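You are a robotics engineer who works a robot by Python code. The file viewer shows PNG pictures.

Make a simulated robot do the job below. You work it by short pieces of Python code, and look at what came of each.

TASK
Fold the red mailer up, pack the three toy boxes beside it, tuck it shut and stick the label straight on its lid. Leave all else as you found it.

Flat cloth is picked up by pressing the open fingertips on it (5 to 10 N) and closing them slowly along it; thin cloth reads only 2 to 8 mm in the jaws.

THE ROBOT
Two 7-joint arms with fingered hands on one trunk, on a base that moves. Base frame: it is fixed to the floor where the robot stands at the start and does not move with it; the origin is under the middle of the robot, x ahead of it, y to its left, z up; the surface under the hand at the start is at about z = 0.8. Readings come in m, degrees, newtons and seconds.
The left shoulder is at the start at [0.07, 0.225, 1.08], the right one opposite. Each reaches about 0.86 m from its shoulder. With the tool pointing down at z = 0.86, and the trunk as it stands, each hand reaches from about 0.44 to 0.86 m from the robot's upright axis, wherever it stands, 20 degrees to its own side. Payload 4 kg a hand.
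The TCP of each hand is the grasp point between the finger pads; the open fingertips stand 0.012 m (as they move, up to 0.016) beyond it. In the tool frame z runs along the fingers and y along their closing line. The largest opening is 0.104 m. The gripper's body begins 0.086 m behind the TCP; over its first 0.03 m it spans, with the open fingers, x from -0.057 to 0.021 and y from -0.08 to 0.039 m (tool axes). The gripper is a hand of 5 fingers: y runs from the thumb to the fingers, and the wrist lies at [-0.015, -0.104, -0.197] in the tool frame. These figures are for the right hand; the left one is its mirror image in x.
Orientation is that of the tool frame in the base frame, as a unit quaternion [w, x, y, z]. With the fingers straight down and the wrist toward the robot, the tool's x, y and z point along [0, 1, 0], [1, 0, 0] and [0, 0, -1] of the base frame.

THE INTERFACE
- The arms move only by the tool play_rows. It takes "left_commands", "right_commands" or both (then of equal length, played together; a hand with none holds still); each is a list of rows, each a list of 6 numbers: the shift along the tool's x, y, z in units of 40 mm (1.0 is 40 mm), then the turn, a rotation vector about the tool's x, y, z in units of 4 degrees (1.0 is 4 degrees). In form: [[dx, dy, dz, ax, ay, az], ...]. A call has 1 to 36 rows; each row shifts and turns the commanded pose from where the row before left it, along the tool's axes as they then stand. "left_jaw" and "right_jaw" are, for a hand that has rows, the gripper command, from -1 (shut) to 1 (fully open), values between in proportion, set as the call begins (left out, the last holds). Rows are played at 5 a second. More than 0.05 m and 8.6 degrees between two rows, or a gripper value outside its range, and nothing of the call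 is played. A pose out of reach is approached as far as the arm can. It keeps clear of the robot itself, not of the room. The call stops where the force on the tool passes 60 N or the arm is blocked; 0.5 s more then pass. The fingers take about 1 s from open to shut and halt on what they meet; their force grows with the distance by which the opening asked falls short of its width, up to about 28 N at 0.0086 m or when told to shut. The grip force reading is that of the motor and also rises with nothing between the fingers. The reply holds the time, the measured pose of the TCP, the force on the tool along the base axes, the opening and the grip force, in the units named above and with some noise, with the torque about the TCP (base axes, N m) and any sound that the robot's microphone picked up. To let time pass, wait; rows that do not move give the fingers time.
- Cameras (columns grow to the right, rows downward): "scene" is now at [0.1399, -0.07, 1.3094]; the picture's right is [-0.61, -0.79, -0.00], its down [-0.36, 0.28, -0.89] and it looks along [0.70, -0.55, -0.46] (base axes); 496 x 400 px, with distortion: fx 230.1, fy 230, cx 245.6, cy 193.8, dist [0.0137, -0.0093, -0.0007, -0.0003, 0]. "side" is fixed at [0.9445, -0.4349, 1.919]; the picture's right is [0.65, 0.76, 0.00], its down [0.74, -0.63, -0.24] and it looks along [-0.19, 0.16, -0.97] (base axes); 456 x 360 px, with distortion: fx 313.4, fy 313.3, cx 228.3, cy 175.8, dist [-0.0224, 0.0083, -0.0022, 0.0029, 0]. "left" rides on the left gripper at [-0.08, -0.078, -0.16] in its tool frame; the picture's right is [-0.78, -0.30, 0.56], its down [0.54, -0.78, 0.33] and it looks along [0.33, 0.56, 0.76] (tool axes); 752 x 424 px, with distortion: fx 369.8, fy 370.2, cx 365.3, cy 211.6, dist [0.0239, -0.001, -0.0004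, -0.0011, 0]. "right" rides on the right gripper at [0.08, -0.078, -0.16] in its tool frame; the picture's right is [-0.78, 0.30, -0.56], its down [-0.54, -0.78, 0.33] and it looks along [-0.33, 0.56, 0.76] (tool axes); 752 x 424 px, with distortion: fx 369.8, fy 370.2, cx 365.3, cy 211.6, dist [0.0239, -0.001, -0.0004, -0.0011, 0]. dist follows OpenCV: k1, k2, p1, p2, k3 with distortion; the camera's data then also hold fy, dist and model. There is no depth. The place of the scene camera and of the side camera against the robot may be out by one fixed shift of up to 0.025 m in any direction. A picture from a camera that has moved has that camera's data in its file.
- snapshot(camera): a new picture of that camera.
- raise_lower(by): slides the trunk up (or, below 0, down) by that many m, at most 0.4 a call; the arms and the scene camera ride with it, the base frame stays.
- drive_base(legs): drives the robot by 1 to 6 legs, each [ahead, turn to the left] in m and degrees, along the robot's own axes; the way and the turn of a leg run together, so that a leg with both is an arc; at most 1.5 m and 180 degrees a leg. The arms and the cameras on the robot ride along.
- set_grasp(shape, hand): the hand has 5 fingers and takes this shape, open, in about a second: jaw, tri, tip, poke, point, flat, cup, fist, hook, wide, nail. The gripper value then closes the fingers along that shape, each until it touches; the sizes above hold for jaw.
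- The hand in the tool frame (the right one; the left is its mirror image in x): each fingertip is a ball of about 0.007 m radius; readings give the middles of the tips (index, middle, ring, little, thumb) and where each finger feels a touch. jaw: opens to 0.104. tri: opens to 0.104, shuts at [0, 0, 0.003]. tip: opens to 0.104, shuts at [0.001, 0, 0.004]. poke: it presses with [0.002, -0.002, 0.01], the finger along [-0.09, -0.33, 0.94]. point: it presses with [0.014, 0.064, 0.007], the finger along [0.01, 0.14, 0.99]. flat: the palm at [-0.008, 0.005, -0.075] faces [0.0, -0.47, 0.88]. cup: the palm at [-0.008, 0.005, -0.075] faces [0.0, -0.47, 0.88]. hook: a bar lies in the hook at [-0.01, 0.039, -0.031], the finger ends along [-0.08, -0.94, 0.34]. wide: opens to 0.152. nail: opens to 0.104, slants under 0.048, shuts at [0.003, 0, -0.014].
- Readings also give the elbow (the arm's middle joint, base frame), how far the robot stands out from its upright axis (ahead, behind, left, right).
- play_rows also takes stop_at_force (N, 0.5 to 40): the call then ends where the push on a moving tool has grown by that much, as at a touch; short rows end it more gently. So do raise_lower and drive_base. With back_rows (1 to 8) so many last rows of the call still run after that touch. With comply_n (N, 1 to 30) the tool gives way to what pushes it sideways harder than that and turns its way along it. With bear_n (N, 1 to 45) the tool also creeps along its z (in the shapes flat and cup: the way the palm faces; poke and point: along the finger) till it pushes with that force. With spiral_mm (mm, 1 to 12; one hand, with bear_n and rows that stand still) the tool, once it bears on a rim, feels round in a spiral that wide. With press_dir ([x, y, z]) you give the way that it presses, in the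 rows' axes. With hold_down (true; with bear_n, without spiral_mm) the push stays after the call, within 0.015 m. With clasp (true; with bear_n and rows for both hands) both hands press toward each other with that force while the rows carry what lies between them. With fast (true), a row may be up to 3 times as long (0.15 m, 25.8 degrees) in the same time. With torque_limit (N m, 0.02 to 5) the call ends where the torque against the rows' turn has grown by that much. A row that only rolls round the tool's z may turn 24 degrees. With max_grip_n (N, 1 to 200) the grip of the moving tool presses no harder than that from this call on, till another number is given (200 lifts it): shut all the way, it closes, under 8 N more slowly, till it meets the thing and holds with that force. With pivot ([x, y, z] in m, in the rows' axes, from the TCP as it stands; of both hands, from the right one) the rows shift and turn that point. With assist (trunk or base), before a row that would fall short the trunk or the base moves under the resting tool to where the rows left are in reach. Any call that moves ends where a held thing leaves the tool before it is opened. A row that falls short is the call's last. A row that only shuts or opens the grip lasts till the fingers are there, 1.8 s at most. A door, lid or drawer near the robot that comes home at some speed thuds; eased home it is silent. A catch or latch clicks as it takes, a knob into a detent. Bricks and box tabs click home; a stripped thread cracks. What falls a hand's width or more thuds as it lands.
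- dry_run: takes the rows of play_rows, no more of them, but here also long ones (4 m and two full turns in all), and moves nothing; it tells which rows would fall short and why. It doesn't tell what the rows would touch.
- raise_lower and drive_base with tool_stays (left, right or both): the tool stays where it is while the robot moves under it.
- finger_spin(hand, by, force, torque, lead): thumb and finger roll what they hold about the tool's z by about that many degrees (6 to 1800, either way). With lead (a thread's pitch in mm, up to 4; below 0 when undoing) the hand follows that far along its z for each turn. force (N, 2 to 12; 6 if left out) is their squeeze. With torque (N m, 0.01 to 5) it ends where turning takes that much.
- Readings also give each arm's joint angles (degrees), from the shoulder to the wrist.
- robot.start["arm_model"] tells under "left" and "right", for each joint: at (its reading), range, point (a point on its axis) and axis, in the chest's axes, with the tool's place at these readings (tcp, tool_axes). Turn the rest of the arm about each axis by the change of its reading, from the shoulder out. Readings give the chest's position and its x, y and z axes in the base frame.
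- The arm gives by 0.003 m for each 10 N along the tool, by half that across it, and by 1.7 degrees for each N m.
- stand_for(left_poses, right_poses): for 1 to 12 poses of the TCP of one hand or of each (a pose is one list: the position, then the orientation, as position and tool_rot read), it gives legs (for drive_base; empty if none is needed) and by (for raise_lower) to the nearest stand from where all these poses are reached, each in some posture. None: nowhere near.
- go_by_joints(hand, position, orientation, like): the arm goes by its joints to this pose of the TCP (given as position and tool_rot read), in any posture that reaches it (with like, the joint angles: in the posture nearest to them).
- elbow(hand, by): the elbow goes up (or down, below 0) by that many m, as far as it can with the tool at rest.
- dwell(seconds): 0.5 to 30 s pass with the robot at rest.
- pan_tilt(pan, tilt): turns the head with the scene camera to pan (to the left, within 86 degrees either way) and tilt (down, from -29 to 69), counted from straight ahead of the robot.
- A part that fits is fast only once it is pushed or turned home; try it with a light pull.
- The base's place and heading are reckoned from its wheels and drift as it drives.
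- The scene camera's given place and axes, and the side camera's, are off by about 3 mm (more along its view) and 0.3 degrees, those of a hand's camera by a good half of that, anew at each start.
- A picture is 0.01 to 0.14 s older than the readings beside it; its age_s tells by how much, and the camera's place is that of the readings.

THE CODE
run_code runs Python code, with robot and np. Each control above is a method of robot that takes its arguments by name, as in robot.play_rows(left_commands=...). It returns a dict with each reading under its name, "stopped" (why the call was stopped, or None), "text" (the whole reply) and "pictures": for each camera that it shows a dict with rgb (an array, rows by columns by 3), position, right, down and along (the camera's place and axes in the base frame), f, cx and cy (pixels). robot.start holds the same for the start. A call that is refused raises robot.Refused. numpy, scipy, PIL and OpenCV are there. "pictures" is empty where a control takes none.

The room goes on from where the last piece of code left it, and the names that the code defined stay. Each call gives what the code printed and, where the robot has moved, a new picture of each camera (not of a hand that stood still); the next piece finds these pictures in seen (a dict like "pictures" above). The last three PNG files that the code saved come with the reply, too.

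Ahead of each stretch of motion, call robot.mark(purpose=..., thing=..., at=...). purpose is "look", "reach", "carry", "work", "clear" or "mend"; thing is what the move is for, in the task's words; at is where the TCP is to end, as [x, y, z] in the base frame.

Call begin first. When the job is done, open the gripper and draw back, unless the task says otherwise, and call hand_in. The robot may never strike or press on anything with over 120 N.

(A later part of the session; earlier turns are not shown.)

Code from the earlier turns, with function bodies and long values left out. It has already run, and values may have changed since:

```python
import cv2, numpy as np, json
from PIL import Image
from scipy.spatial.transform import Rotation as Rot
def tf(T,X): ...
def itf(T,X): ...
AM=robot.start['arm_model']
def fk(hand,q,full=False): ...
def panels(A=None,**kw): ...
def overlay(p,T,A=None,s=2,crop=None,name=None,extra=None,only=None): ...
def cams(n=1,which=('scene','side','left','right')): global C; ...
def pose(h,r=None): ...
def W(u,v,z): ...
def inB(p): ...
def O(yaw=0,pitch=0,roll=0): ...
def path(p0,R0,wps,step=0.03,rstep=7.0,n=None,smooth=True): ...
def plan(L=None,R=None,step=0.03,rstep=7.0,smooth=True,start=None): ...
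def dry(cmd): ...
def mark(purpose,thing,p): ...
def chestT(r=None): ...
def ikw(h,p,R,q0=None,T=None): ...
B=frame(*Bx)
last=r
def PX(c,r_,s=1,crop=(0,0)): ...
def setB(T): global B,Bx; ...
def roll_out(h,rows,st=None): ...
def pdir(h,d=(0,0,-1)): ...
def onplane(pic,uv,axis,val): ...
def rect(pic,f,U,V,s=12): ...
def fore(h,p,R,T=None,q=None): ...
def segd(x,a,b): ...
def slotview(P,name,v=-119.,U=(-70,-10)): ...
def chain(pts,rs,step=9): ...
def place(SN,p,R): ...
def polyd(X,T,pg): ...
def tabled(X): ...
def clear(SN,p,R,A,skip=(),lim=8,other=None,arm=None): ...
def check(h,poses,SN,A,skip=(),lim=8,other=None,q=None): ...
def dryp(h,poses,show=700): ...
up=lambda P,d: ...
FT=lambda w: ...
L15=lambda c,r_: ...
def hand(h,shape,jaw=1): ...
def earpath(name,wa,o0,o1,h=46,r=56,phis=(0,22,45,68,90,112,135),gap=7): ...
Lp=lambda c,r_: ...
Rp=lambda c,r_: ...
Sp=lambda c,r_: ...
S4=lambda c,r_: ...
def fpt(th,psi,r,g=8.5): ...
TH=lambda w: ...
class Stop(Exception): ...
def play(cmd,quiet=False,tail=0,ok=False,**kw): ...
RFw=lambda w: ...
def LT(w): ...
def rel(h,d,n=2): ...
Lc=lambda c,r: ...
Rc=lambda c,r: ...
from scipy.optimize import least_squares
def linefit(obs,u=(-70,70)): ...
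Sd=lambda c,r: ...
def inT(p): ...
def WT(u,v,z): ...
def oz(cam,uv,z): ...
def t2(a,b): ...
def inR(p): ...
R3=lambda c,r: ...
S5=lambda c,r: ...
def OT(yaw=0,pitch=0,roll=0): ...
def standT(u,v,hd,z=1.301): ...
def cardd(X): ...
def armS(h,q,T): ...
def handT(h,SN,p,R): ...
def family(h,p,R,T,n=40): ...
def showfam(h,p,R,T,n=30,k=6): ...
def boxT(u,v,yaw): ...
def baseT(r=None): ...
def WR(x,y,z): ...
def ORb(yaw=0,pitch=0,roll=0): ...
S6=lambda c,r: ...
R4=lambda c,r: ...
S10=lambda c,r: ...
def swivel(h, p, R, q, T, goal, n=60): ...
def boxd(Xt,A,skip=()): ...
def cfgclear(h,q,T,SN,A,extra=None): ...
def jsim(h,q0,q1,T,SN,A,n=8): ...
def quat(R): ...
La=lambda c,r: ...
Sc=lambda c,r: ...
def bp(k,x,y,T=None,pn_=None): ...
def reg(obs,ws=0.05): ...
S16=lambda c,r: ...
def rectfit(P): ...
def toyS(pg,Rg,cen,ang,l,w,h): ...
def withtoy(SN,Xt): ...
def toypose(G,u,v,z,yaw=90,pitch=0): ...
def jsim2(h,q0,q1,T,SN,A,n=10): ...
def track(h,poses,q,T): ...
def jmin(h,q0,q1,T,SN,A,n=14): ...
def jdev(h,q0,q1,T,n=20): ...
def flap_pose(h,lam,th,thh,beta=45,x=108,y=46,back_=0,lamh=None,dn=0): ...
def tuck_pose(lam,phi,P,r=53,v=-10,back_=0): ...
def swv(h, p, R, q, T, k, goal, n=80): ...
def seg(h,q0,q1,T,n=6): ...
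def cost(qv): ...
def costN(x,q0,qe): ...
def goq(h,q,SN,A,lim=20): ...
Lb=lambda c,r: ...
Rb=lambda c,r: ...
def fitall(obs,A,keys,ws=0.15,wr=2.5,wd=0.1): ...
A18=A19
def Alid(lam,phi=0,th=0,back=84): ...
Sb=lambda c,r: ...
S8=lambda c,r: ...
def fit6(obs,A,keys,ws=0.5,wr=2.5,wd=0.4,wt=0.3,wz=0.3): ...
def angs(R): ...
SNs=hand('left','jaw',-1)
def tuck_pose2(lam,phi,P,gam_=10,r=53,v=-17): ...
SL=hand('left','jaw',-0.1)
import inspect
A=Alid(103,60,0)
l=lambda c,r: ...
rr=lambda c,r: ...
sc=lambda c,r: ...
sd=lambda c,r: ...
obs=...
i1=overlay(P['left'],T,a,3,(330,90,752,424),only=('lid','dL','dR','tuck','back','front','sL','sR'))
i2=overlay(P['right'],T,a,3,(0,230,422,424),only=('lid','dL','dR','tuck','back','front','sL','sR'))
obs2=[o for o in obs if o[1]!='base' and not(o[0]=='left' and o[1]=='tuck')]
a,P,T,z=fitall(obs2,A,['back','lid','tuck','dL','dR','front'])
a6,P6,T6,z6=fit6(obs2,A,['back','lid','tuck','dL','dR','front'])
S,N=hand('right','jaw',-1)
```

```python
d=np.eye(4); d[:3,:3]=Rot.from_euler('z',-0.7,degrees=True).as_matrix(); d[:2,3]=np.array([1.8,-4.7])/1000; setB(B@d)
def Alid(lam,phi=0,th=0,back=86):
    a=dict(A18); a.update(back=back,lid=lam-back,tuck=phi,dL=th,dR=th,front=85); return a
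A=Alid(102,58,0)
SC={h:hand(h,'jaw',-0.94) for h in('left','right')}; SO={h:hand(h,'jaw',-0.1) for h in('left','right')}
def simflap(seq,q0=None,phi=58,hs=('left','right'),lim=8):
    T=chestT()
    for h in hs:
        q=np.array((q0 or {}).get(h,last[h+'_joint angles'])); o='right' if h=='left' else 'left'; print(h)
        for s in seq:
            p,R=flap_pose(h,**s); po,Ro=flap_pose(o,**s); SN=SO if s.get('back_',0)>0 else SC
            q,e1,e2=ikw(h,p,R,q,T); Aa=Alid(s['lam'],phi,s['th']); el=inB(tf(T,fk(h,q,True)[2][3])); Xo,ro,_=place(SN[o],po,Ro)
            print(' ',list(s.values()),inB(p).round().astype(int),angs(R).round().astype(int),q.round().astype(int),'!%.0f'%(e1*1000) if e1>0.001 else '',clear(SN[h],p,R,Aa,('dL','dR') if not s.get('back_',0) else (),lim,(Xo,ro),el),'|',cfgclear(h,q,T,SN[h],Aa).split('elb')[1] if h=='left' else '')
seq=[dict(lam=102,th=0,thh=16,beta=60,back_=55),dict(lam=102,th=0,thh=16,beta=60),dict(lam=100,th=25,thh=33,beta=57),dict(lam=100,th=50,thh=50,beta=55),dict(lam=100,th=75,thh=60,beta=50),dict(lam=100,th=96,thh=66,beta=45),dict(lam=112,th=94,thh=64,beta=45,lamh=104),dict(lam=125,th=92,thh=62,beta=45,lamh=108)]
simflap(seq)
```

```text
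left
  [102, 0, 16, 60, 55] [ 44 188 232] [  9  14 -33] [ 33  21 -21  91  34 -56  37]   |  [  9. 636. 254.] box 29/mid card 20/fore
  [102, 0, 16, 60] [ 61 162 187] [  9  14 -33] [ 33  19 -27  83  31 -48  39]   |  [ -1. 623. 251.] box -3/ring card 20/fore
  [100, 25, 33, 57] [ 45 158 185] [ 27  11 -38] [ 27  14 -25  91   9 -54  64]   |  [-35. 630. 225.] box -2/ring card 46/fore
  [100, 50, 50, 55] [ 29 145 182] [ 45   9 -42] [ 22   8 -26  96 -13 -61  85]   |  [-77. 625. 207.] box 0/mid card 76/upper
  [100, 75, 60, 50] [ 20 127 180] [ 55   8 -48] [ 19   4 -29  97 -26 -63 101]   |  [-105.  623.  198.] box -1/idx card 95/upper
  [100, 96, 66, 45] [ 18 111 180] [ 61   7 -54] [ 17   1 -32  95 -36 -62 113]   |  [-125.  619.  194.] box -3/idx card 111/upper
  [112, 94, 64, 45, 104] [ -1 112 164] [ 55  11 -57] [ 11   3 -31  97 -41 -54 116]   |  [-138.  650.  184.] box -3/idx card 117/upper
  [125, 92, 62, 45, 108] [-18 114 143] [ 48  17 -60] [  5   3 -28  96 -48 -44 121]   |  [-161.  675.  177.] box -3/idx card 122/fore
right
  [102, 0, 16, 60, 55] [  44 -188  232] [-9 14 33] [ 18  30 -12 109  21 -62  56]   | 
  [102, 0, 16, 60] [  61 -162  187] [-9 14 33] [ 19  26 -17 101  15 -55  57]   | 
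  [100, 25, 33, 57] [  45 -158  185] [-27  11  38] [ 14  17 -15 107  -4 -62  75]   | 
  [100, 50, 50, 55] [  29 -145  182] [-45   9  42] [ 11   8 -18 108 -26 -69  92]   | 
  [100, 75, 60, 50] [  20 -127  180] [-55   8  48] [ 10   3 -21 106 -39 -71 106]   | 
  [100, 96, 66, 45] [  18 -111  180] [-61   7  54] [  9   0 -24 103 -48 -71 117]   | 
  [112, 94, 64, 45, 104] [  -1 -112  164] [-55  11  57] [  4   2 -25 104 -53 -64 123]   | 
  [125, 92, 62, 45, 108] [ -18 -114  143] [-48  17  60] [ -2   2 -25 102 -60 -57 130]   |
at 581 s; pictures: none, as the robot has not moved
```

```python
T=chestT(); print('shoulder',inT(tf(T,fk('left',last['left_joint angles'],True)[2][1])), last['right_joint angles'], last['left_joint angles'])
for beta in (60,70,80):
    for th,thh in ((0,0),(0,16)):
        p,R=flap_pose('left',102,th,thh,beta); out=[]
        for q2 in (10,20,30,40):
            q=np.array([33,q2,-27,83,31,-48,39.])
            def f(q):
                t,Rr=fk('left',q); return np.r_[(tf(T,t)-p)*1000,np.degrees(Rot.from_matrix((T[:3,:3]@Rr).T@R).as_rotvec())*3,(q[1]-q2)*3]
            s=least_squares(f,q); print(beta,thh,s.x.round().astype(int),round(s.cost,1),cfgclear('left',s.x,T,SC['left'],A))
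```

```text
shoulder [-194.3  708.3  504.4] [22.2, 27.8, -12.0, 103.6, 24.4, -65.0, 52.1] [13.7, 15.3, -16.1, 109.0, 13.8, -59.5, 46.7]
60 0 [ 35  10 -12  75  44 -58   3] 0.0 tcp [103. 154. 188.] elb [-25. 585. 249.] box 0/mid card 25/fore
60 0 [ 39  20 -27  75  52 -50  12] 0.0 tcp [103. 154. 188.] elb [ 19. 612. 271.] box 0/mid card 6/fore
60 0 [ 47  30 -48  75  62 -39  23] 0.0 tcp [103. 154. 188.] elb [ 65. 631. 315.] box 0/mid card 12/fore
60 0 [ 70  38 -90  76  72 -18  42] 20.2 tcp [103. 157. 188.] elb [113. 629. 412.] box -2/idx card 69/fore
60 16 [ 30  10 -15  83  27 -53  28] 0.0 tcp [103. 154. 187.] elb [-40. 602. 232.] box -3/ring card 36/fore
60 16 [ 34  20 -29  83  31 -47  41] 0.0 tcp [103. 154. 187.] elb [  7. 626. 255.] box -3/ring card 17/fore
60 16 [ 43  30 -48  83  34 -40  58] 0.0 tcp [103. 154. 187.] elb [ 56. 642. 299.] box -3/ring card 7/upper
60 16 [ 68  39 -90  84  27 -27  96] 9.7 tcp [103. 156. 188.] elb [112. 634. 405.] box -4/mid card 60/fore
70 0 [ 35  10 -16  79  32 -60   9] 0.0 tcp [102. 154. 188.] elb [-25. 583. 250.] box 0/mid card 39/fore
70 0 [ 40  20 -31  79  39 -53  20] 0.0 tcp [102. 154. 188.] elb [ 21. 607. 275.] box 0/mid card 20/fore
70 0 [ 50  30 -53  79  46 -43  35] 0.0 tcp [102. 154. 188.] elb [ 70. 623. 324.] box 0/mid card 18/upper
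70 0 [ 71  37 -90  80  49 -27  59] 45.3 tcp [103. 158. 189.] elb [113. 623. 417.] box -3/idx card 78/fore
70 16 [ 33  10 -20  85  16 -59  34] 0.0 tcp [102. 154. 188.] elb [-34. 592. 240.] box -3/mid card 50/fore
70 16 [ 38  20 -35  85  21 -55  47] 0.0 tcp [102. 154. 188.] elb [ 15. 613. 267.] box -3/mid card 26/upper
70 16 [ 49  30 -56  85  26 -49  65] 0.0 tcp [102. 154. 188.] elb [ 68. 625. 321.] box -3/mid card 16/upper
70 16 [ 70  37 -90  86  28 -38  91] 63.9 tcp [103. 159. 189.] elb [111. 622. 411.] box -6/mid card 73/fore
80 0 [ 36  10 -22  82  21 -62  15] 0.0 tcp [102. 153. 188.] elb [-24. 578. 253.] box 0/mid card 49/fore
80 0 [ 42  20 -37  82  28 -57  27] 0.0 tcp [102. 153. 188.] elb [ 25. 599. 283.] box 0/mid card 25/upper
80 0 [ 55  30 -62  82  35 -49  45] 0.0 tcp [102. 153. 188.] elb [ 78. 611. 344.] box 0/mid card 33/upper
80 0 [ 72  36 -90  84  38 -37  65] 118.2 tcp [103. 160. 189.] elb [111. 613. 419.] box -5/idx card 85/fore
80 16 [ 36  10 -27  84   8 -65  38] 0.0 tcp [102. 153. 188.] elb [-27. 579. 251.] box -3/mid card 54/upper
80 16 [ 43  20 -43  84  15 -63  52] 0.0 tcp [102. 153. 188.] elb [ 26. 596. 285.] box -3/mid card 25/upper
80 16 [ 60  30 -72  84  25 -56  74] 0.0 tcp [102. 153. 188.] elb [ 85. 601. 363.] box -3/mid card 50/upper
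80 16 [ 71  34 -90  87  28 -48  87] 208.4 tcp [104. 162. 190.] elb [107. 607. 414.] box -8/mid card 84/fore
at 581 s; pictures: none, as the robot has not moved
```

```python
ppL=flap_pose('left',102,0,10,70,back_=50); ppR=flap_pose('right',102,0,10,70,back_=50)
pL,RL=pose('left'); print(inB(pL),angs(RL),inB(ppL[0]),angs(ppL[1]),inB(pose('right')[0]),angs(pose('right')[1]))
wL=[(W(-8,180,225),O(12,14,-29)),(W(25,186,246),O(9,13,-26)),ppL]
ps=path(pL,RL,wL,0.022,7)
q=check('left',ps,SO['left'],A,lim=14)
pinL=flap_pose('left',102,0,10,70); pinR=flap_pose('right',102,0,10,70)
ps=path(*ppL,[pinL],0.012,7); check('left',ps,SO['left'],A,lim=14,q=q)
ps=path(*pose('right'),[flap_pose('right',102,0,10,70,back_=40),pinR],0.012,7); check('right',ps,SO['right'],A,lim=14)
seq=[dict(lam=102,th=0,thh=10,beta=70),dict(lam=100,th=25,thh=30,beta=65),dict(lam=100,th=50,thh=48,beta=58),dict(lam=100,th=75,thh=60,beta=50),dict(lam=100,th=96,thh=66,beta=45),dict(lam=112,th=94,thh=64,beta=45,lamh=104),dict(lam=125,th=92,thh=62,beta=45,lamh=108)]
simflap(seq,lim=16)
```

```text
[-35.3 166.1 188.1] [ 17.4  13.7 -32.7] [ 48.6 178.4 233. ] [  5.5  12.7 -21.6] [  58.4 -186.3  223.1] [-10.4   8.6  31.7]
0 [-26 172 204] [ 18  20 -19 108  18 -60  48]  
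1 [-14 178 219] [ 23  24 -22 106  22 -61  49]  
2 [ -1 182 232] [ 29  26 -25 103  26 -61  48]  
3 [ 16 186 244] [ 34  28 -29  99  30 -61  47]  
4 [ 32 185 245] [ 39  28 -33  95  32 -60  45]  
5 [ 49 178 233] [ 43  27 -37  90  33 -58  42]  
0 [ 51 175 224] [ 43  27 -39  88  33 -56  44]  
1 [ 54 172 215] [ 43  27 -41  87  33 -54  45]  
2 [ 56 168 206] [ 44  27 -42  86  32 -53  45]  
3 [ 59 165 197] [ 44  27 -44  84  32 -51  46]  
4 [ 61 162 188] [ 44  26 -45  83  31 -49  47]  
0 [  52 -178  224] [ 24  30 -18 106  21 -67  53]  
1 [  52 -174  223] [ 26  32 -22 106  19 -67  54]  
2 [  54 -170  217] [ 26  33 -24 105  18 -66  56]  
3 [  57 -166  204] [ 26  33 -26 103  17 -64  57]  
4 [  61 -162  188] [ 26  32 -28 101  16 -61  58]  
left
  [102, 0, 10, 70] [ 61 162 188] [  6  13 -22] [ 37  17 -29  83  26 -55  34]   |  [  4. 607. 260.] box -2/mid card 30/fore
  [100, 25, 30, 65] [ 46 157 185] [ 25  10 -30] [ 31  14 -28  91   8 -61  60]   |  [-25. 615. 236.] box -1/mid card 45/upper
  [100, 50, 48, 58] [ 29 145 182] [ 43   9 -39] [ 24  10 -28  96 -11 -63  83]   |  [-65. 622. 212.] box -0/idx card 68/upper
  [100, 75, 60, 50] [ 20 127 180] [ 55   8 -48] [ 19   5 -30  97 -26 -63 101]   |  [-103.  624.  198.] box -1/idx card 94/upper
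  [100, 96, 66, 45] [ 18 111 180] [ 61   7 -54] [ 17   1 -32  95 -36 -62 113]   |  [-125.  619.  194.] box -3/idx card 110/upper
  [112, 94, 64, 45, 104] [ -1 112 164] [ 55  11 -57] [ 11   3 -31  97 -41 -55 116]   |  [-138.  650.  184.] box -3/idx card 117/upper
  [125, 92, 62, 45, 108] [-18 114 143] [ 48  17 -60] [  5   3 -28  96 -48 -44 121]  tuck/thumb:15 |  [-160.  675.  177.] box -3/idx card 122/fore
right
  [102, 0, 10, 70] [  61 -162  188] [-6 13 22] [ 24  27 -21 101  14 -63  51]   | 
  [100, 25, 30, 65] [  46 -157  185] [-25  10  30] [ 18  19 -19 106  -3 -70  71]   | 
  [100, 50, 48, 58] [  29 -145  182] [-43   9  39] [ 13  10 -19 108 -23 -72  89]   | 
  [100, 75, 60, 50] [  20 -127  180] [-55   8  48] [ 10   3 -21 106 -39 -71 106]   | 
  [100, 96, 66, 45] [  18 -111  180] [-61   7  54] [  9   0 -24 103 -48 -71 118]   | 
  [112, 94, 64, 45, 104] [  -1 -112  164] [-55  11  57] [  4   2 -25 104 -53 -64 123]   | 
  [125, 92, 62, 45, 108] [ -18 -114  143] [-48  17  60] [ -2   2 -25 102 -60 -57 130]  tuck/thumb:15 |
at 581 s; pictures: none, as the robot has not moved
```

```python
mark('reach','dust flaps of the mailer lid',pinL[0])
ppR2=flap_pose('right',102,0,10,70,back_=40)
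r=play(plan(L=wL,R=[ppR2],step=0.025),tail=1)
print(cfgclear('left',r['left_joint angles'],chestT(),SO['left'],A))
cams(2)
i1=overlay(C['left'],B,A,1.5,only=('lid','dL','dR','tuck','back','front','sL','sR'))
i2=overlay(C['right'],B,A,1.5,only=('lid','dL','dR','tuck','back','front','sL','sR'))
Image.fromarray(np.vstack([i1,i2]).astype(np.uint8)).save('h.png')
```

```text
t 582.8 stopped: None base [0.1753, 0.0042, -41.8] chest z 1.3033
  > left joints allow a turn about the tool's z of: [110.0, -140.0]
  > right joints allow a turn about the tool's z of: [100.0, -210.0]
  > stops so far: 1, the hardest at 64 N
  left tcp [ 46.5 177.6 233.2] F [ 1.  -0.2  0.4] w 0.0472 g 0.1 idx [ 77.8 176.1 238.5] thumb [ 16.5 171.  223.8] q [ 36  17 -22  90  27 -64  30] elb [-384.  301.  257.]
  right tcp [  53.3 -174.8  225.1] F [ 0.2  0.6 -0.5] w 0.0459 g 0.0 idx [  83.9 -173.4  230.4] thumb [  24.6 -168.3  215.1] q [ 25  29 -18 106  17 -69  51] elb [-332. -392.  244.]
tcp [106. 175. 232.] elb [  2. 609. 256.] box 25/mid card 32/upper
at 583 s; pictures: scene, right, left, side, h.png
```

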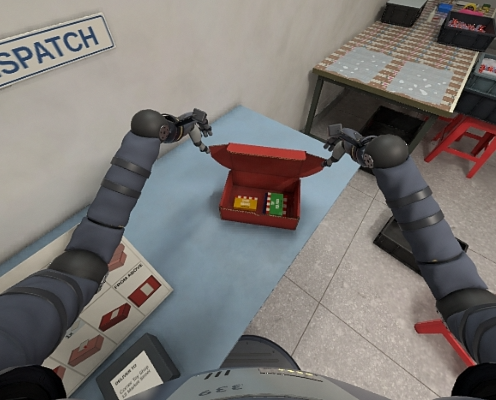

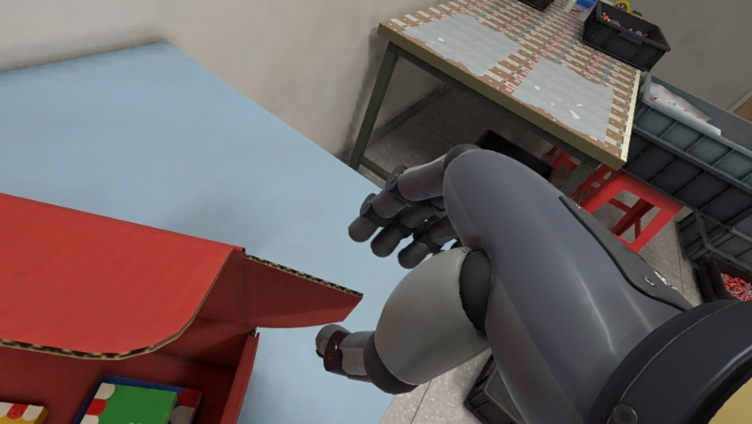

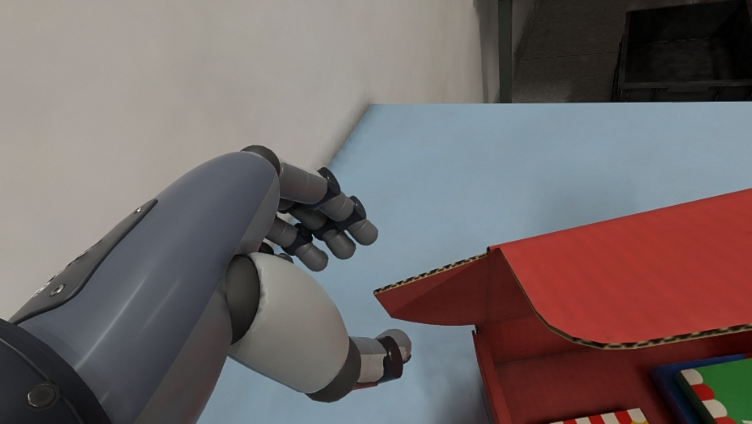

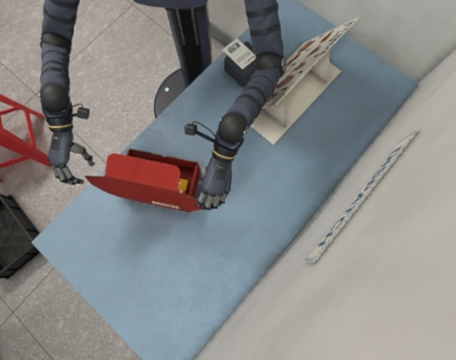

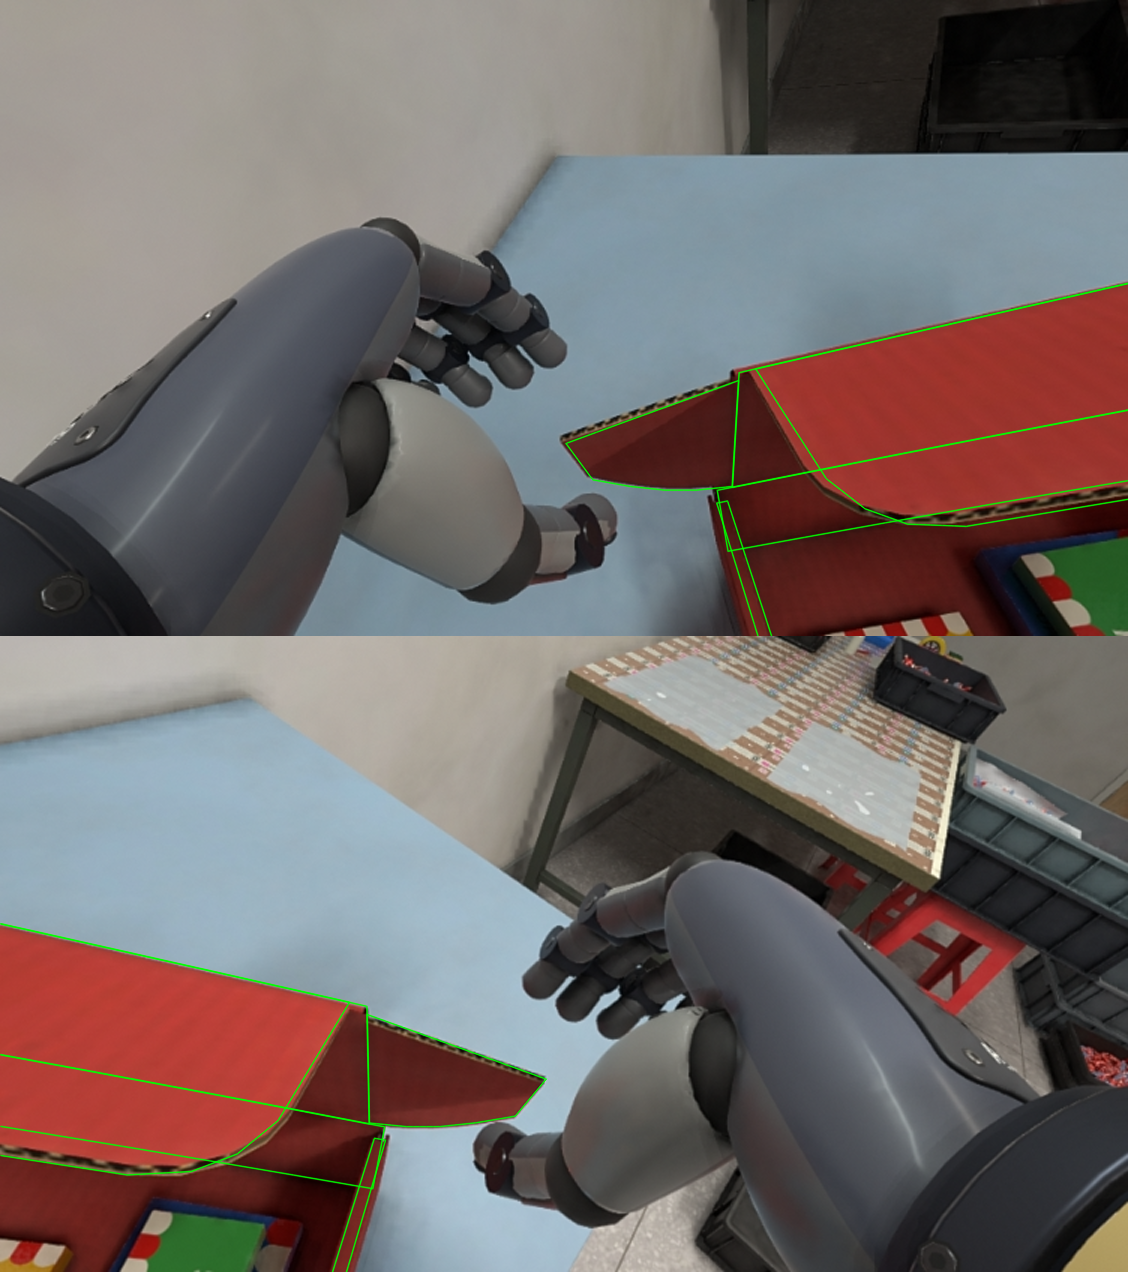

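```python
Y=38; X=105
seq=[dict(lam=102,th=0,thh=8,beta=68),dict(lam=100,th=25,thh=30,beta=63),dict(lam=100,th=50,thh=50,beta=56),dict(lam=100,th=75,thh=62,beta=48),dict(lam=100,th=96,thh=68,beta=42),dict(lam=112,th=94,thh=66,beta=42,lamh=104),dict(lam=125,th=92,thh=64,beta=42,lamh=108)]
for s in seq: s.update(x=X,y=Y)
simflap(seq,lim=16)
for s in seq:
    p,R=flap_pose('right',**s); Tp=B@panels(Alid(s['lam'],58,s['th']))['dR'][0]
    tp=np.array([[6,7,4],[-11,7,4],[-27,8,0],[-42,10,-12],[0,-8,3]])/1000
    print(s['lam'],s['th'],(itf(Tp,p+tp@R.T)*1000).round().astype(int).tolist())
```

```text
left
  [102, 0, 8, 68, 105, 38] [ 62 154 185] [  3  13 -23] [ 37  17 -28  82  30 -54  30]   |  [  1. 605. 257.] box -4/ring card 29/fore
  [100, 25, 30, 63, 105, 38] [ 49 150 182] [ 25  10 -32] [ 30  13 -27  90   8 -59  60]   |  [-31. 613. 232.] box -2/ring card 48/upper
  [100, 50, 50, 56, 105, 38] [ 36 140 180] [ 45   9 -41] [ 24   8 -28  94 -13 -62  86]   |  [-74. 616. 209.] box 0/idx card 74/upper
  [100, 75, 62, 48, 105, 38] [ 28 125 178] [ 57   7 -51] [ 19   3 -30  95 -29 -61 105]   |  [-108.  617.  197.] box -1/idx card 98/upper
  [100, 96, 68, 42, 105, 38] [ 27 111 178] [ 62   7 -57] [ 17   0 -31  93 -40 -60 117]   |  [-130.  615.  192.] box -3/idx card 114/upper
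  [112, 94, 66, 42, 104, 105, 38] [  8 113 164] [ 57  12 -60] [ 11   1 -30  95 -45 -52 121]   |  [-144.  644.  182.] box -3/idx card 122/upper
  [125, 92, 64, 42, 108, 105, 38] [ -9 114 145] [ 49  18 -63] [  6   1 -27  94 -53 -42 126]  tuck/thumb:12 |  [-168.  667.  175.] box -3/idx card 122/fore
right
  [102, 0, 8, 68, 105, 38] [  62 -154  185] [-3 13 23] [ 24  28 -22 100  18 -60  50]   | 
  [100, 25, 30, 63, 105, 38] [  49 -150  182] [-25  10  32] [ 19  18 -19 104  -3 -68  72]   | 
  [100, 50, 50, 56, 105, 38] [  36 -140  180] [-45   9  41] [ 14   8 -19 106 -25 -71  92]   | 
  [100, 75, 62, 48, 105, 38] [  28 -125  178] [-57   7  51] [ 11   2 -22 104 -41 -70 110]   | 
  [100, 96, 68, 42, 105, 38] [  27 -111  178] [-62   7  57] [ 10  -1 -24 100 -51 -69 122]   | 
  [112, 94, 66, 42, 104, 105, 38] [   8 -113  164] [-57  12  60] [  4   1 -24 101 -56 -63 128]   | 
  [125, 92, 64, 42, 108, 105, 38] [  -9 -114  145] [-49  18  63] [ -1   1 -24 100 -63 -56 135]  tuck/thumb:12 | 
102 0 [[106, -33, -8], [100, -49, -6], [98, -65, -4], [103, -84, -4], [105, -37, 8]]
100 25 [[107, -33, -7], [99, -48, -6], [95, -64, -6], [99, -83, -6], [105, -37, 8]]
100 50 [[108, -32, -7], [98, -47, -7], [92, -62, -8], [94, -81, -10], [105, -38, 8]]
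100 75 [[108, -31, -6], [97, -44, -9], [89, -58, -13], [88, -76, -19], [105, -40, 8]]
100 96 [[109, -31, -4], [96, -41, -9], [87, -52, -17], [84, -68, -27], [105, -42, 7]]
112 94 [[108, -30, -4], [97, -42, -9], [89, -55, -17], [88, -71, -27], [105, -42, 7]]
125 92 [[106, -30, -4], [97, -43, -9], [92, -57, -17], [94, -73, -27], [106, -42, 7]]
at 583 s; pictures: none, as the robot has not moved
```

```python
pinL=flap_pose('left',**seq[0]); pinR=flap_pose('right',**seq[0])
mark('reach','dust flaps of the mailer lid',pinL[0])
r=play(plan(L=[pinL],R=[pinR],step=0.018),left_jaw=-0.5,right_jaw=-0.5)
print(cfgclear('left',r['left_joint angles'],chestT(),SO['left'],A))
z6_=[[0]*6]*3
r=play(dict(left_commands=z6_,right_commands=z6_),left_jaw=-1,right_jaw=-1,max_grip_n=20)
def both(A,name='h.png',s=1.5,only=('lid','dL','dR','tuck','back','front','sL','sR'),n=2):
    cams(n)
    i1=overlay(C['left'],B if A else None,A,s,only=only); i2=overlay(C['right'],B if A else None,A,s,only=only)
    Image.fromarray(np.vstack([i1,i2]).astype(np.uint8)).save(name)
both(A)
print([k for k in r if 'touch' in k or 'finger' in k]); print(r['text'][:2500])
```

```text
t 584.6 stopped: None base [0.1754, 0.0042, -41.8] chest z 1.3037
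  > left joints allow a turn about the tool's z of: [90.0, -120.0]
  > right joints allow a turn about the tool's z of: [180.0, -200.0]
  > stops so far: 1, the hardest at 64 N
  left tcp [ 61.5 153.5 185.2] F [-0.5  0.2  0.7] w 0.0264 g 0.1 idx [ 82.7 150.4 188.2] thumb [ 42.2 149.9 178.5] q [ 35  14 -24  82  28 -56  27] elb [-380.  286.  251.]
  right tcp [  60.7 -151.3  184.3] F [ 1.  -0.3  0.1] w 0.026 g 0.0 idx [  81.1 -147.   187.6] thumb [  41.6 -146.8  176.8] q [ 23  26 -20 100  17 -60  49] elb [-341. -378.  232.]
tcp [ 96. 150. 186.] elb [-12. 599. 249.] box 17/ring card 35/fore
t 587.1 stopped: None base [0.1754, 0.0042, -41.8] chest z 1.3037
  > left_mean force: [-0.51, -0.35, 0.23]
  > left_touch: [[-0.0026, -0.0016, 0.0032], [0.0113, -0.0008, 0.003], [0.0276, -0.0014, -0.0004], -, [0.0006, -0.004, 0.0017]]
  > right_mean force: [0.43, 0.28, 0.21]
  > right_touch: [[0.0084, -0.0004, 0.0033], [-0.0113, 0.0009, 0.0033], [-0.0282, 0.0018, -0.0006], -, [0.0009, -0.002, 0.0037]]
  > left joints allow a turn about the tool's z of: [90.0, -120.0]
  > right joints allow a turn about the tool's z of: [190.0, -200.0]
  > stops so far: 1, the hardest at 64 N
  left tcp [ 61.7 152.9 185.6] F [ 0.  -1.1  1. ] w 0.0003 g 19.8 idx [ 64.9 150.1 183. ] thumb [ 54.3 151.8 181.6] q [ 35  14 -24  82  28 -56  27] elb [-380.  286.  251.]
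  right tcp [  60.9 -151.1  184.3] F [-0.2  1.5 -0.3] w 0.0 g 19.7 idx [  67.  -143.   185.7] thumb [  54.4 -148.2  181.4] q [ 23  26 -20 100  17 -60  49] elb [-340. -376.  235.]
['left_fingertips', 'left_touch', 'right_fingertips', 'right_touch']
clock: 587.1
left_position: [0.7504, -0.3822, 0.9866]
left_tool_rot: [0.176, 0.9, 0.37, -0.146]
left_wrist_force: [-0.8, -0.7, 1.0]
left_mean force: [-0.51, -0.35, 0.23]
left_wrist_torque: [-0.07, -0.01, -0.08]
left_gripper_width: 0.0003
left_grip_force: 19.8
left_shape: jaw
left_fingertips: [[-0.0017, 0.0021, 0.0041], [0.0117, 0.0045, 0.0035], [0.0285, 0.004, -0.0003], [0.0421, 0.0024, -0.012], [0.0009, -0.0082, 0.0022]]
left_touch: [[-0.0026, -0.0016, 0.0032], [0.0113, -0.0008, 0.003], [0.0276, -0.0014, -0.0004], -, [0.0006, -0.004, 0.0017]]
left_joint angles: [35.0, 14.0, -24.0, 82.2, 28.0, -55.6, 26.9]
left_elbow: [0.5757, 0.0442, 1.0517]
right_position: [0.5137, -0.573, 0.9853]
right_tool_rot: [0.045, 0.932, 0.28, 0.227]
right_wrist_force: [1.1, 1.1, -0.3]
right_mean force: [0.43, 0.28, 0.21]
right_wrist_torque: [-0.04, 0.04, 0.01]
right_gripper_width: 0.0
right_grip_force: 19.7
right_shape: jaw
right_fingertips: [[0.0083, 0.005, 0.0033], [-0.0101, 0.0063, 0.0034], [-0.0267, 0.0067, -0.0001], [-0.0419, 0.0037, -0.0133], [0.0012, -0.0073, 0.0021]]
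right_touch: [[0.0084, -0.0004, 0.0033], [-0.0113, 0.0009, 0.0033], [-0.0282, 0.0018, -0.0006], -, [0.0009, -0.002, 0.0037]]
right_joint angles: [23.0, 26.2, -20.3, 100.1, 16.9, -60.0, 48.9]
right_elbow: [0.086, -0.403, 1.0363]
left joints allow a turn about the tool's z of: [90.0, -120.0]
right joints allow a turn about the tool's z of: [190.0, -200.0]
trunk travel left (down, up): [-0.799, 0.141]
robot x, y, heading: [0.1754, 0.0042, -41.8]
stands out: [0.727, 0.27, 0.368, 0.439]
chest position: [0.1747, 0.0038, 1.3037]
chest axes: [[0.7451, -0.667, -0.0002], [0.667, 0.7451, 0.0001], [0.0, -0.0002, 1.0]]
head pan, tilt: [0.0, 52.1]
stops so far: 1, the hardest at 64 N
at 587 s; pictures: scene, right, left, side, h.png
```

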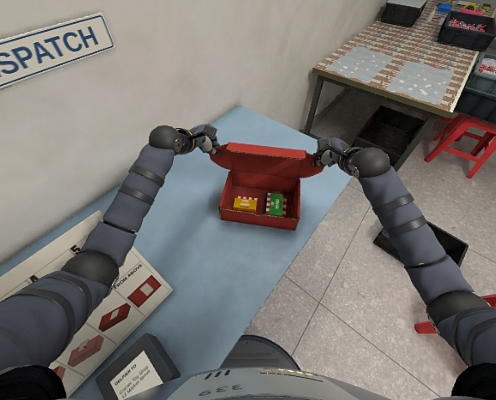

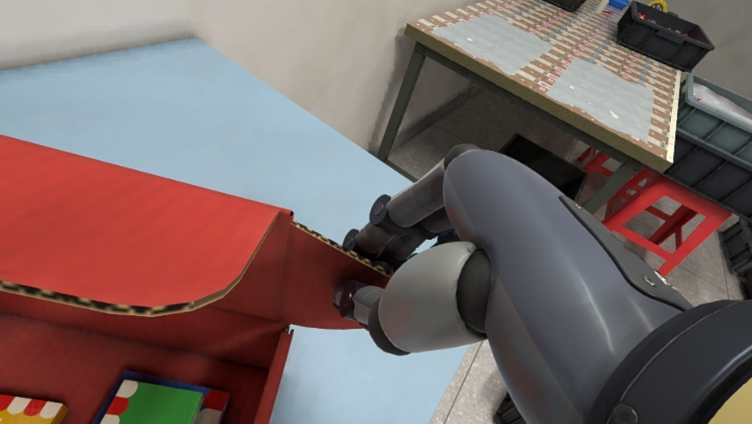

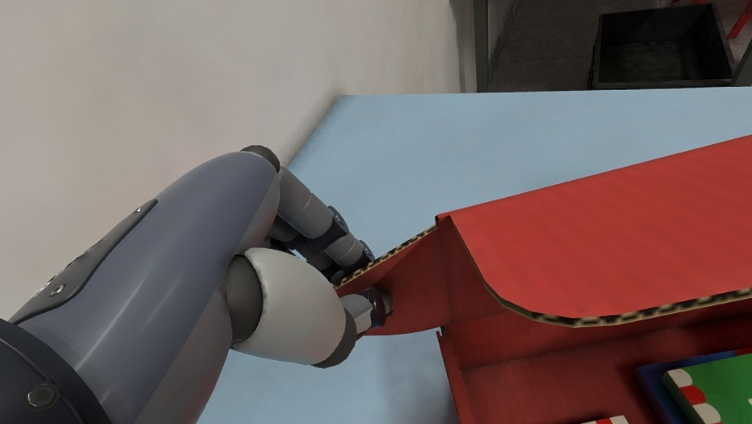

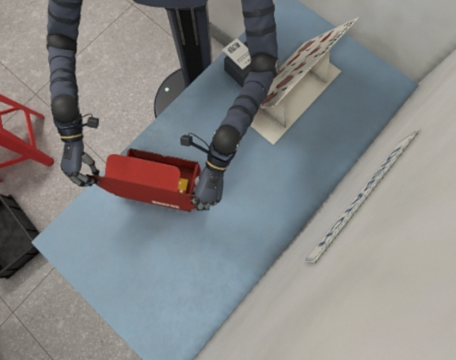

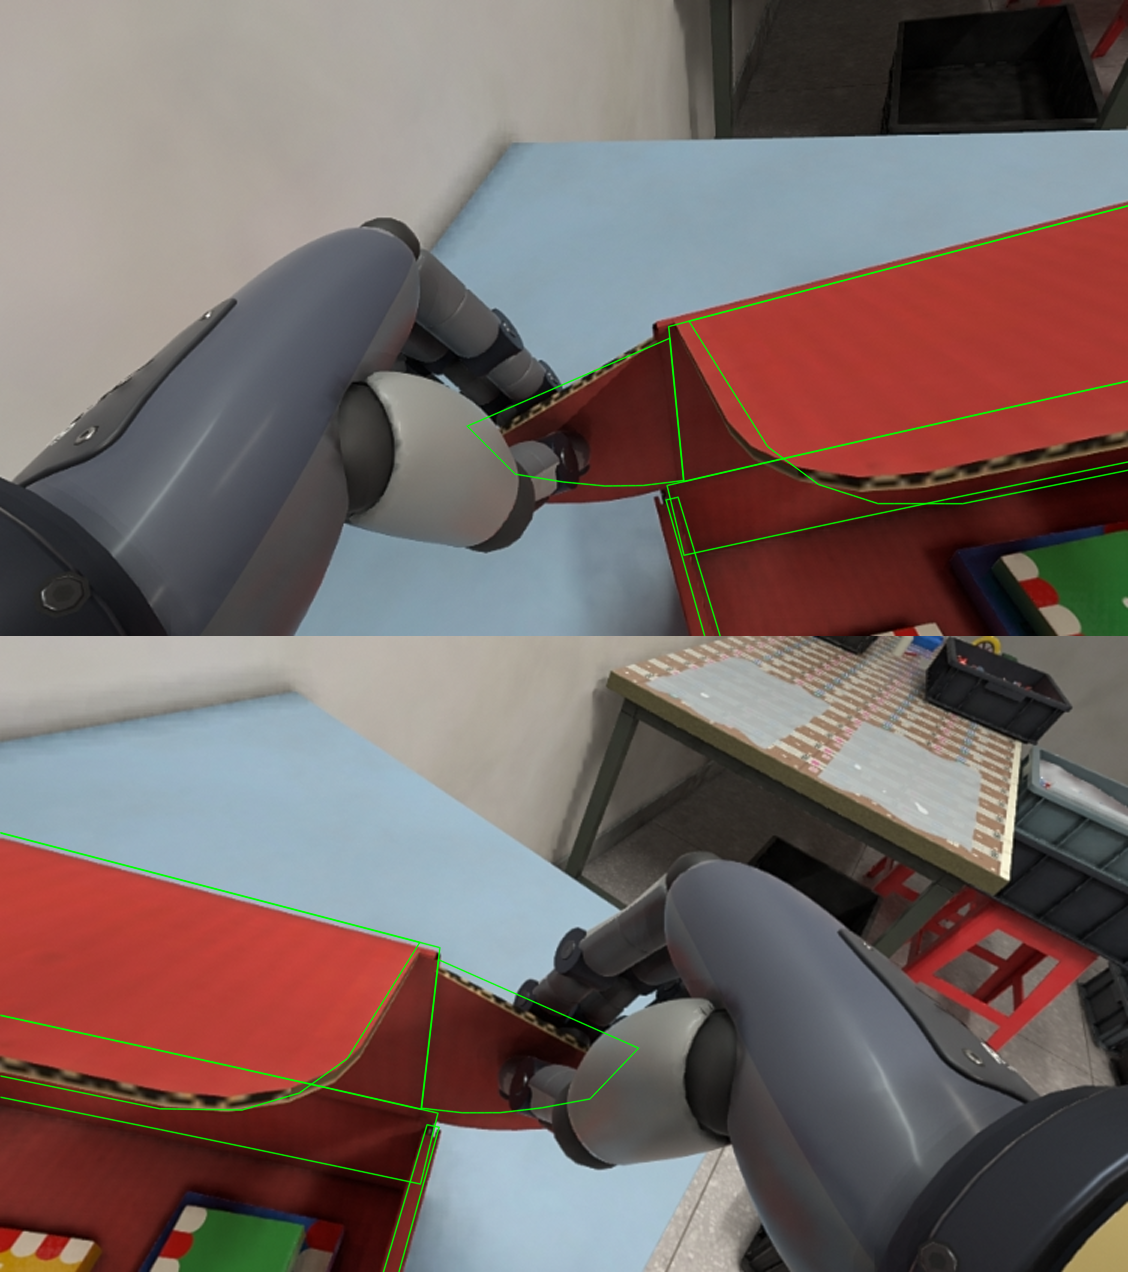

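```python
d=np.eye(4); d[:2,3]=np.array([0.8,1.5])/1000; setB(B@d)
for s in seq: s.update(x=105,y=37)
mark('work','dust flaps of the mailer lid',flap_pose('left',**seq[4])[0])
mid=dict(lam=101,th=14,thh=18,beta=66,x=105,y=37); mid2=dict(lam=100,th=38,thh=41,beta=60,x=105,y=37); s3=dict(lam=100,th=55,thh=55,beta=55,x=105,y=37)
ws=[seq[1],mid2,s3]
r=play(plan(L=[flap_pose('left',**s) for s in ws],R=[flap_pose('right',**s) for s in ws],rstep=5),tail=2,ok=True)
print(r['left_wrist_torque'],r['right_wrist_torque'],r['left_fingertips'],r['right_fingertips'])
both(Alid(100,58,55))
```

```text
t 589.7 stopped: None base [0.1754, 0.0042, -41.8] chest z 1.3033
  > left_mean force: [1.88, 1.93, 0.82]
  > left_touch: [[-0.0012, -0.0008, 0.0028], [0.0122, -0.0012, 0.003], [0.0281, -0.0006, -0.0001], -, [0.0006, -0.0035, 0.0018]]
  > right_mean force: [-2.21, -1.85, -0.24]
  > right_touch: [[0.007, 0.0001, 0.0032], [-0.0107, 0.0011, 0.003], [-0.0266, 0.0013, -0.0002], -, [0.0007, -0.003, 0.0023]]
  > left joints allow a turn about the tool's z of: [360.0, -90.0]
  > right joints allow a turn about the tool's z of: [60.0, -360.0]
  > stops so far: 1, the hardest at 64 N
  left tcp [ 34.6 139.2 180.5] F [0.1 2.6 0.3] w 0.0003 g 20.1 idx [ 39.  139.7 179.2] thumb [ 30.6 130.9 177.9] q [ 27  12 -36  94 -15 -66  99] elb [-416.  262.  220.]
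  right tcp [  34.6 -140.8  179.9] F [-0.5 -3.1  0.3] w 0.0 g 20.3 idx [  43.8 -139.5  183.7] thumb [  32.6 -133.4  177.4] q [ 16  12 -26 105 -27 -77 103] elb [-381. -303.  196.]
[0.12, -0.05, 0.0] [-0.05, 0.19, 0.05] [[-0.0014, 0.0028, 0.0035], [0.012, 0.0045, 0.0034], [0.0277, 0.0058, -0.0008], [0.0421, 0.0024, -0.012], [0.0001, -0.0093, 0.0022]] [[0.0084, 0.0044, 0.0031], [-0.0101, 0.0063, 0.0034], [-0.0267, 0.0067, -0.0001], [-0.0419, 0.0037, -0.0133], [0.0007, -0.0075, 0.003]]
at 590 s; pictures: scene, right, left, side, h.png
```

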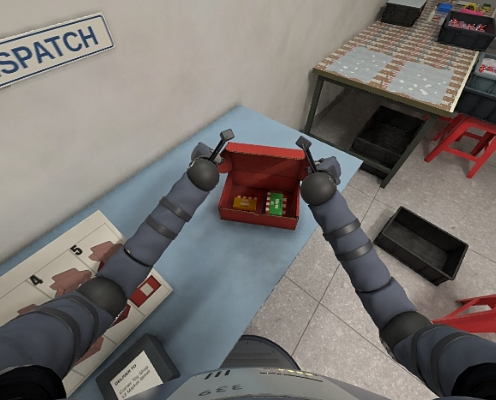

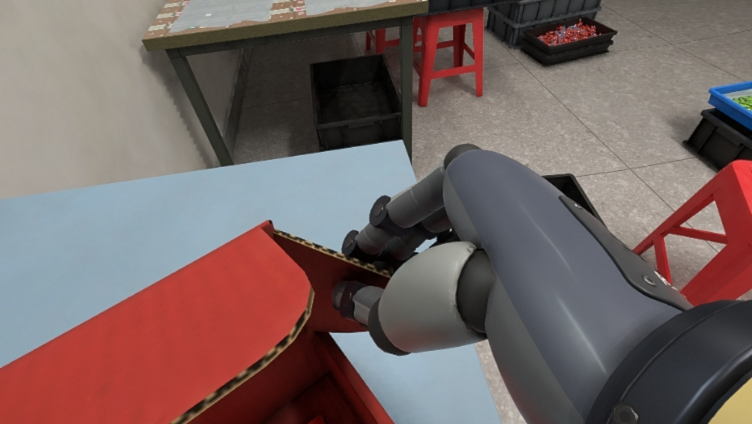

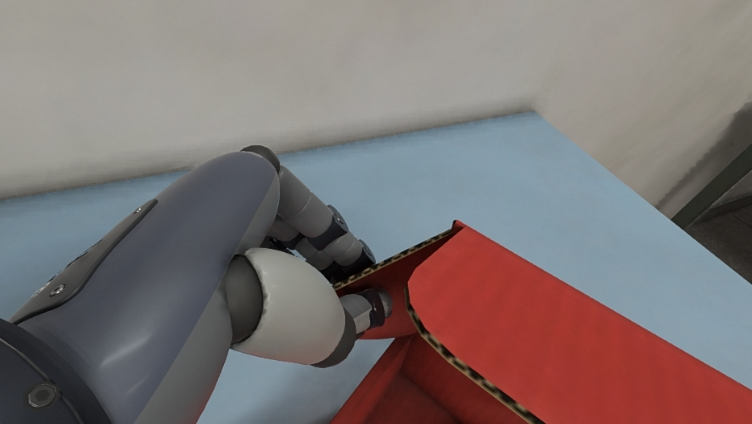

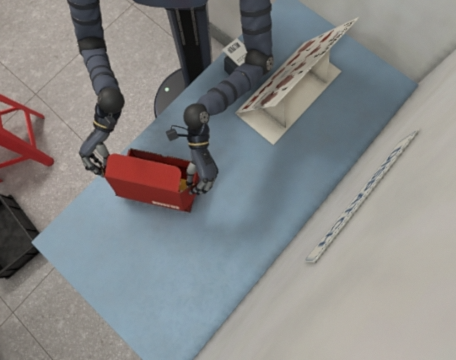

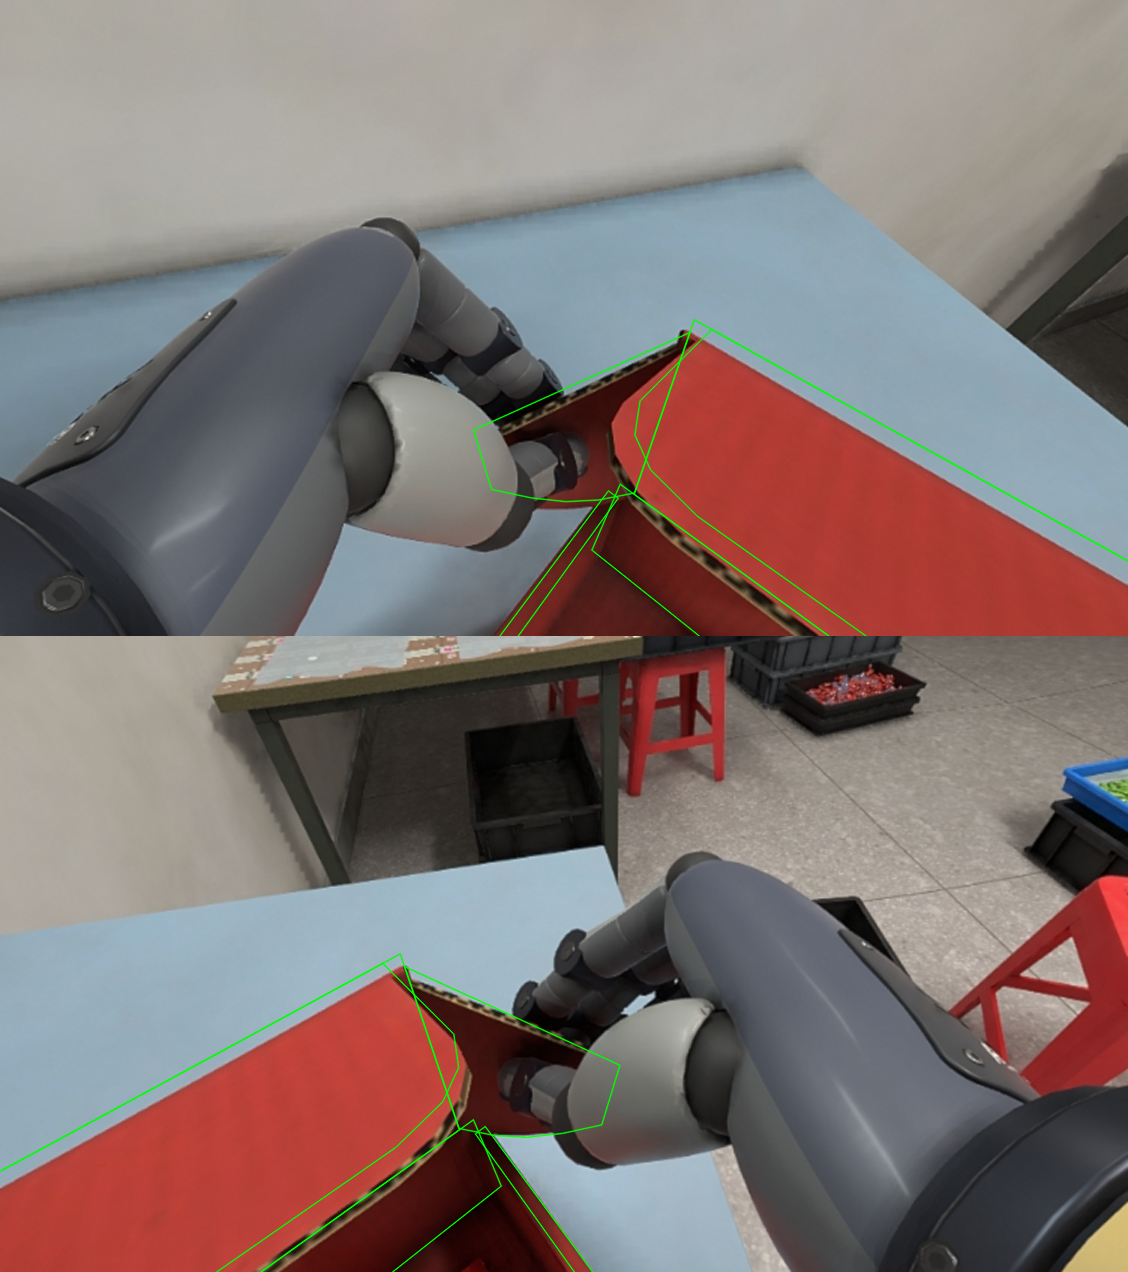

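```python
s4=dict(lam=99,th=76,thh=64,beta=49,x=105,y=37); s5=dict(lam=98.5,th=95,thh=70,beta=43,x=105,y=37)
simflap([s4,s5],lim=30)
print(AM['right']['range'])
cmd=plan(L=[flap_pose('left',**s) for s in (s4,s5)],R=[flap_pose('right',**s) for s in (s4,s5)],step=0.006,rstep=4)
r=dry(cmd)
```

```text
left
  [99, 76, 64, 49, 105, 37] [ 30 124 179] [ 60   6 -49] [ 22   5 -33  94 -28 -66 108]  lid/idx:23 tuck/thumb:28 |  [-92. 609. 204.] box -1/idx card 87/upper
  [98.5, 95, 70, 43, 105, 37] [ 30 112 179] [ 66   5 -55] [ 20   0 -33  92 -38 -65 118]  lid/idx:22 |  [-120.  604.  198.] box -2/idx card 109/upper
right
  [99, 76, 64, 49, 105, 37] [  30 -124  179] [-60   6  49] [ 13   3 -23 102 -40 -75 111]  lid/idx:23 tuck/thumb:28 | 
  [98.5, 95, 70, 43, 105, 37] [  30 -112  179] [-66   5  55] [ 12  -1 -24  99 -49 -73 121]  lid/idx:22 | 
[[-66.0, 170.0], [-23.0, 147.0], [-147.0, 147.0], [2.0, 144.0], [-164.0, 164.0], [-115.0, 115.0], [-172.0, 172.0]]
dry 5 : every row is in reach
left fingertips at the last pose, as now bent (base frame): [[0.703, -0.387, 0.98], [0.702, -0.379, 0.969], [0.699, -0.366, 0.958], [0.691, -0.351, 0.953], [0.691, -0.388, 0.978]]
right fingertips at the last pose, as now bent (base frame): [[0.532, -0.529, 0.986], [0.522, -0.526, 0.972], [0.511, -0.521, 0.959], [0.496, -0.509, 0.954], [0.535, -0.517, 0.98]]
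at 590 s; pictures: scene, side
```

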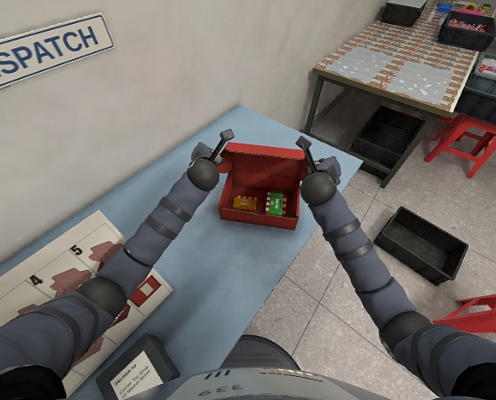

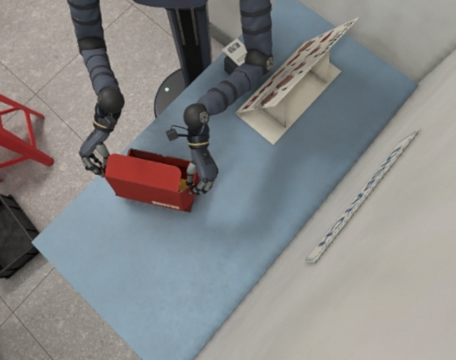

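```python
s4=dict(lam=99,th=76,thh=66,beta=49,x=105,y=37); s5=dict(lam=98.5,th=95,thh=73,beta=44,x=105,y=37)
cmd=plan(L=[flap_pose('left',**s) for s in (s4,s5)],R=[flap_pose('right',**s) for s in (s4,s5)],step=0.006,rstep=4)
r=play(cmd,tail=2,ok=True,max_grip_n=12)
print(r['left_wrist_torque'],r['right_wrist_torque'],r['left_fingertips'],r['right_fingertips'])
both(Alid(100,58,93))
```

```text
t 591.8 stopped: None base [0.1754, 0.0042, -41.8] chest z 1.3038
  > left_mean force: [4.3, 3.08, 0.08]
  > left_touch: [[-0.0061, 0.0033, 0.0063], [0.0092, -0.0007, 0.0062], -, -, [0.0012, -0.004, 0.0005]]
  > right_mean force: [-4.07, -2.85, 0.25]
  > right_touch: [[0.0065, 0.0037, 0.0057], [-0.0095, -0.0004, 0.004], -, -, [0.0013, -0.0018, 0.0011]]
  > left joints allow a turn about the tool's z of: [210.0, -40.0]
  > right joints allow a turn about the tool's z of: [50.0, -360.0]
  > stops so far: 1, the hardest at 64 N
  left tcp [ 29.9 113.5 180.7] F [0.6 5.3 0.2] w 0.0003 g 11.9 idx [ 39.2 118.5 182.3] thumb [ 29.1 104.7 180.4] q [ 26   6 -42  90 -34 -74 127] elb [-415.  224.  213.]
  right tcp [  28.7 -112.2  180.6] F [-0.1 -4.2  0.5] w 0.0 g 12.3 idx [  38.3 -117.3  182.7] thumb [  30.2 -104.1  179.9] q [ 20   8 -37  97 -42 -87 132] elb [-366. -277.  202.]
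[0.03, 0.01, 0.09] [0.02, 0.05, -0.08] [[-0.0054, 0.0075, 0.0053], [0.0112, 0.0028, 0.0032], [0.0267, 0.0023, -0.0007], [0.0421, 0.0024, -0.012], [-0.001, -0.0087, 0.0013]] [[0.006, 0.0076, 0.0052], [-0.0093, 0.0049, 0.0027], [-0.0272, 0.0068, -0.0008], [-0.0419, 0.0037, -0.0133], [0.0018, -0.0074, 0.0032]]
at 592 s; pictures: scene, right, left, side, h.png
```

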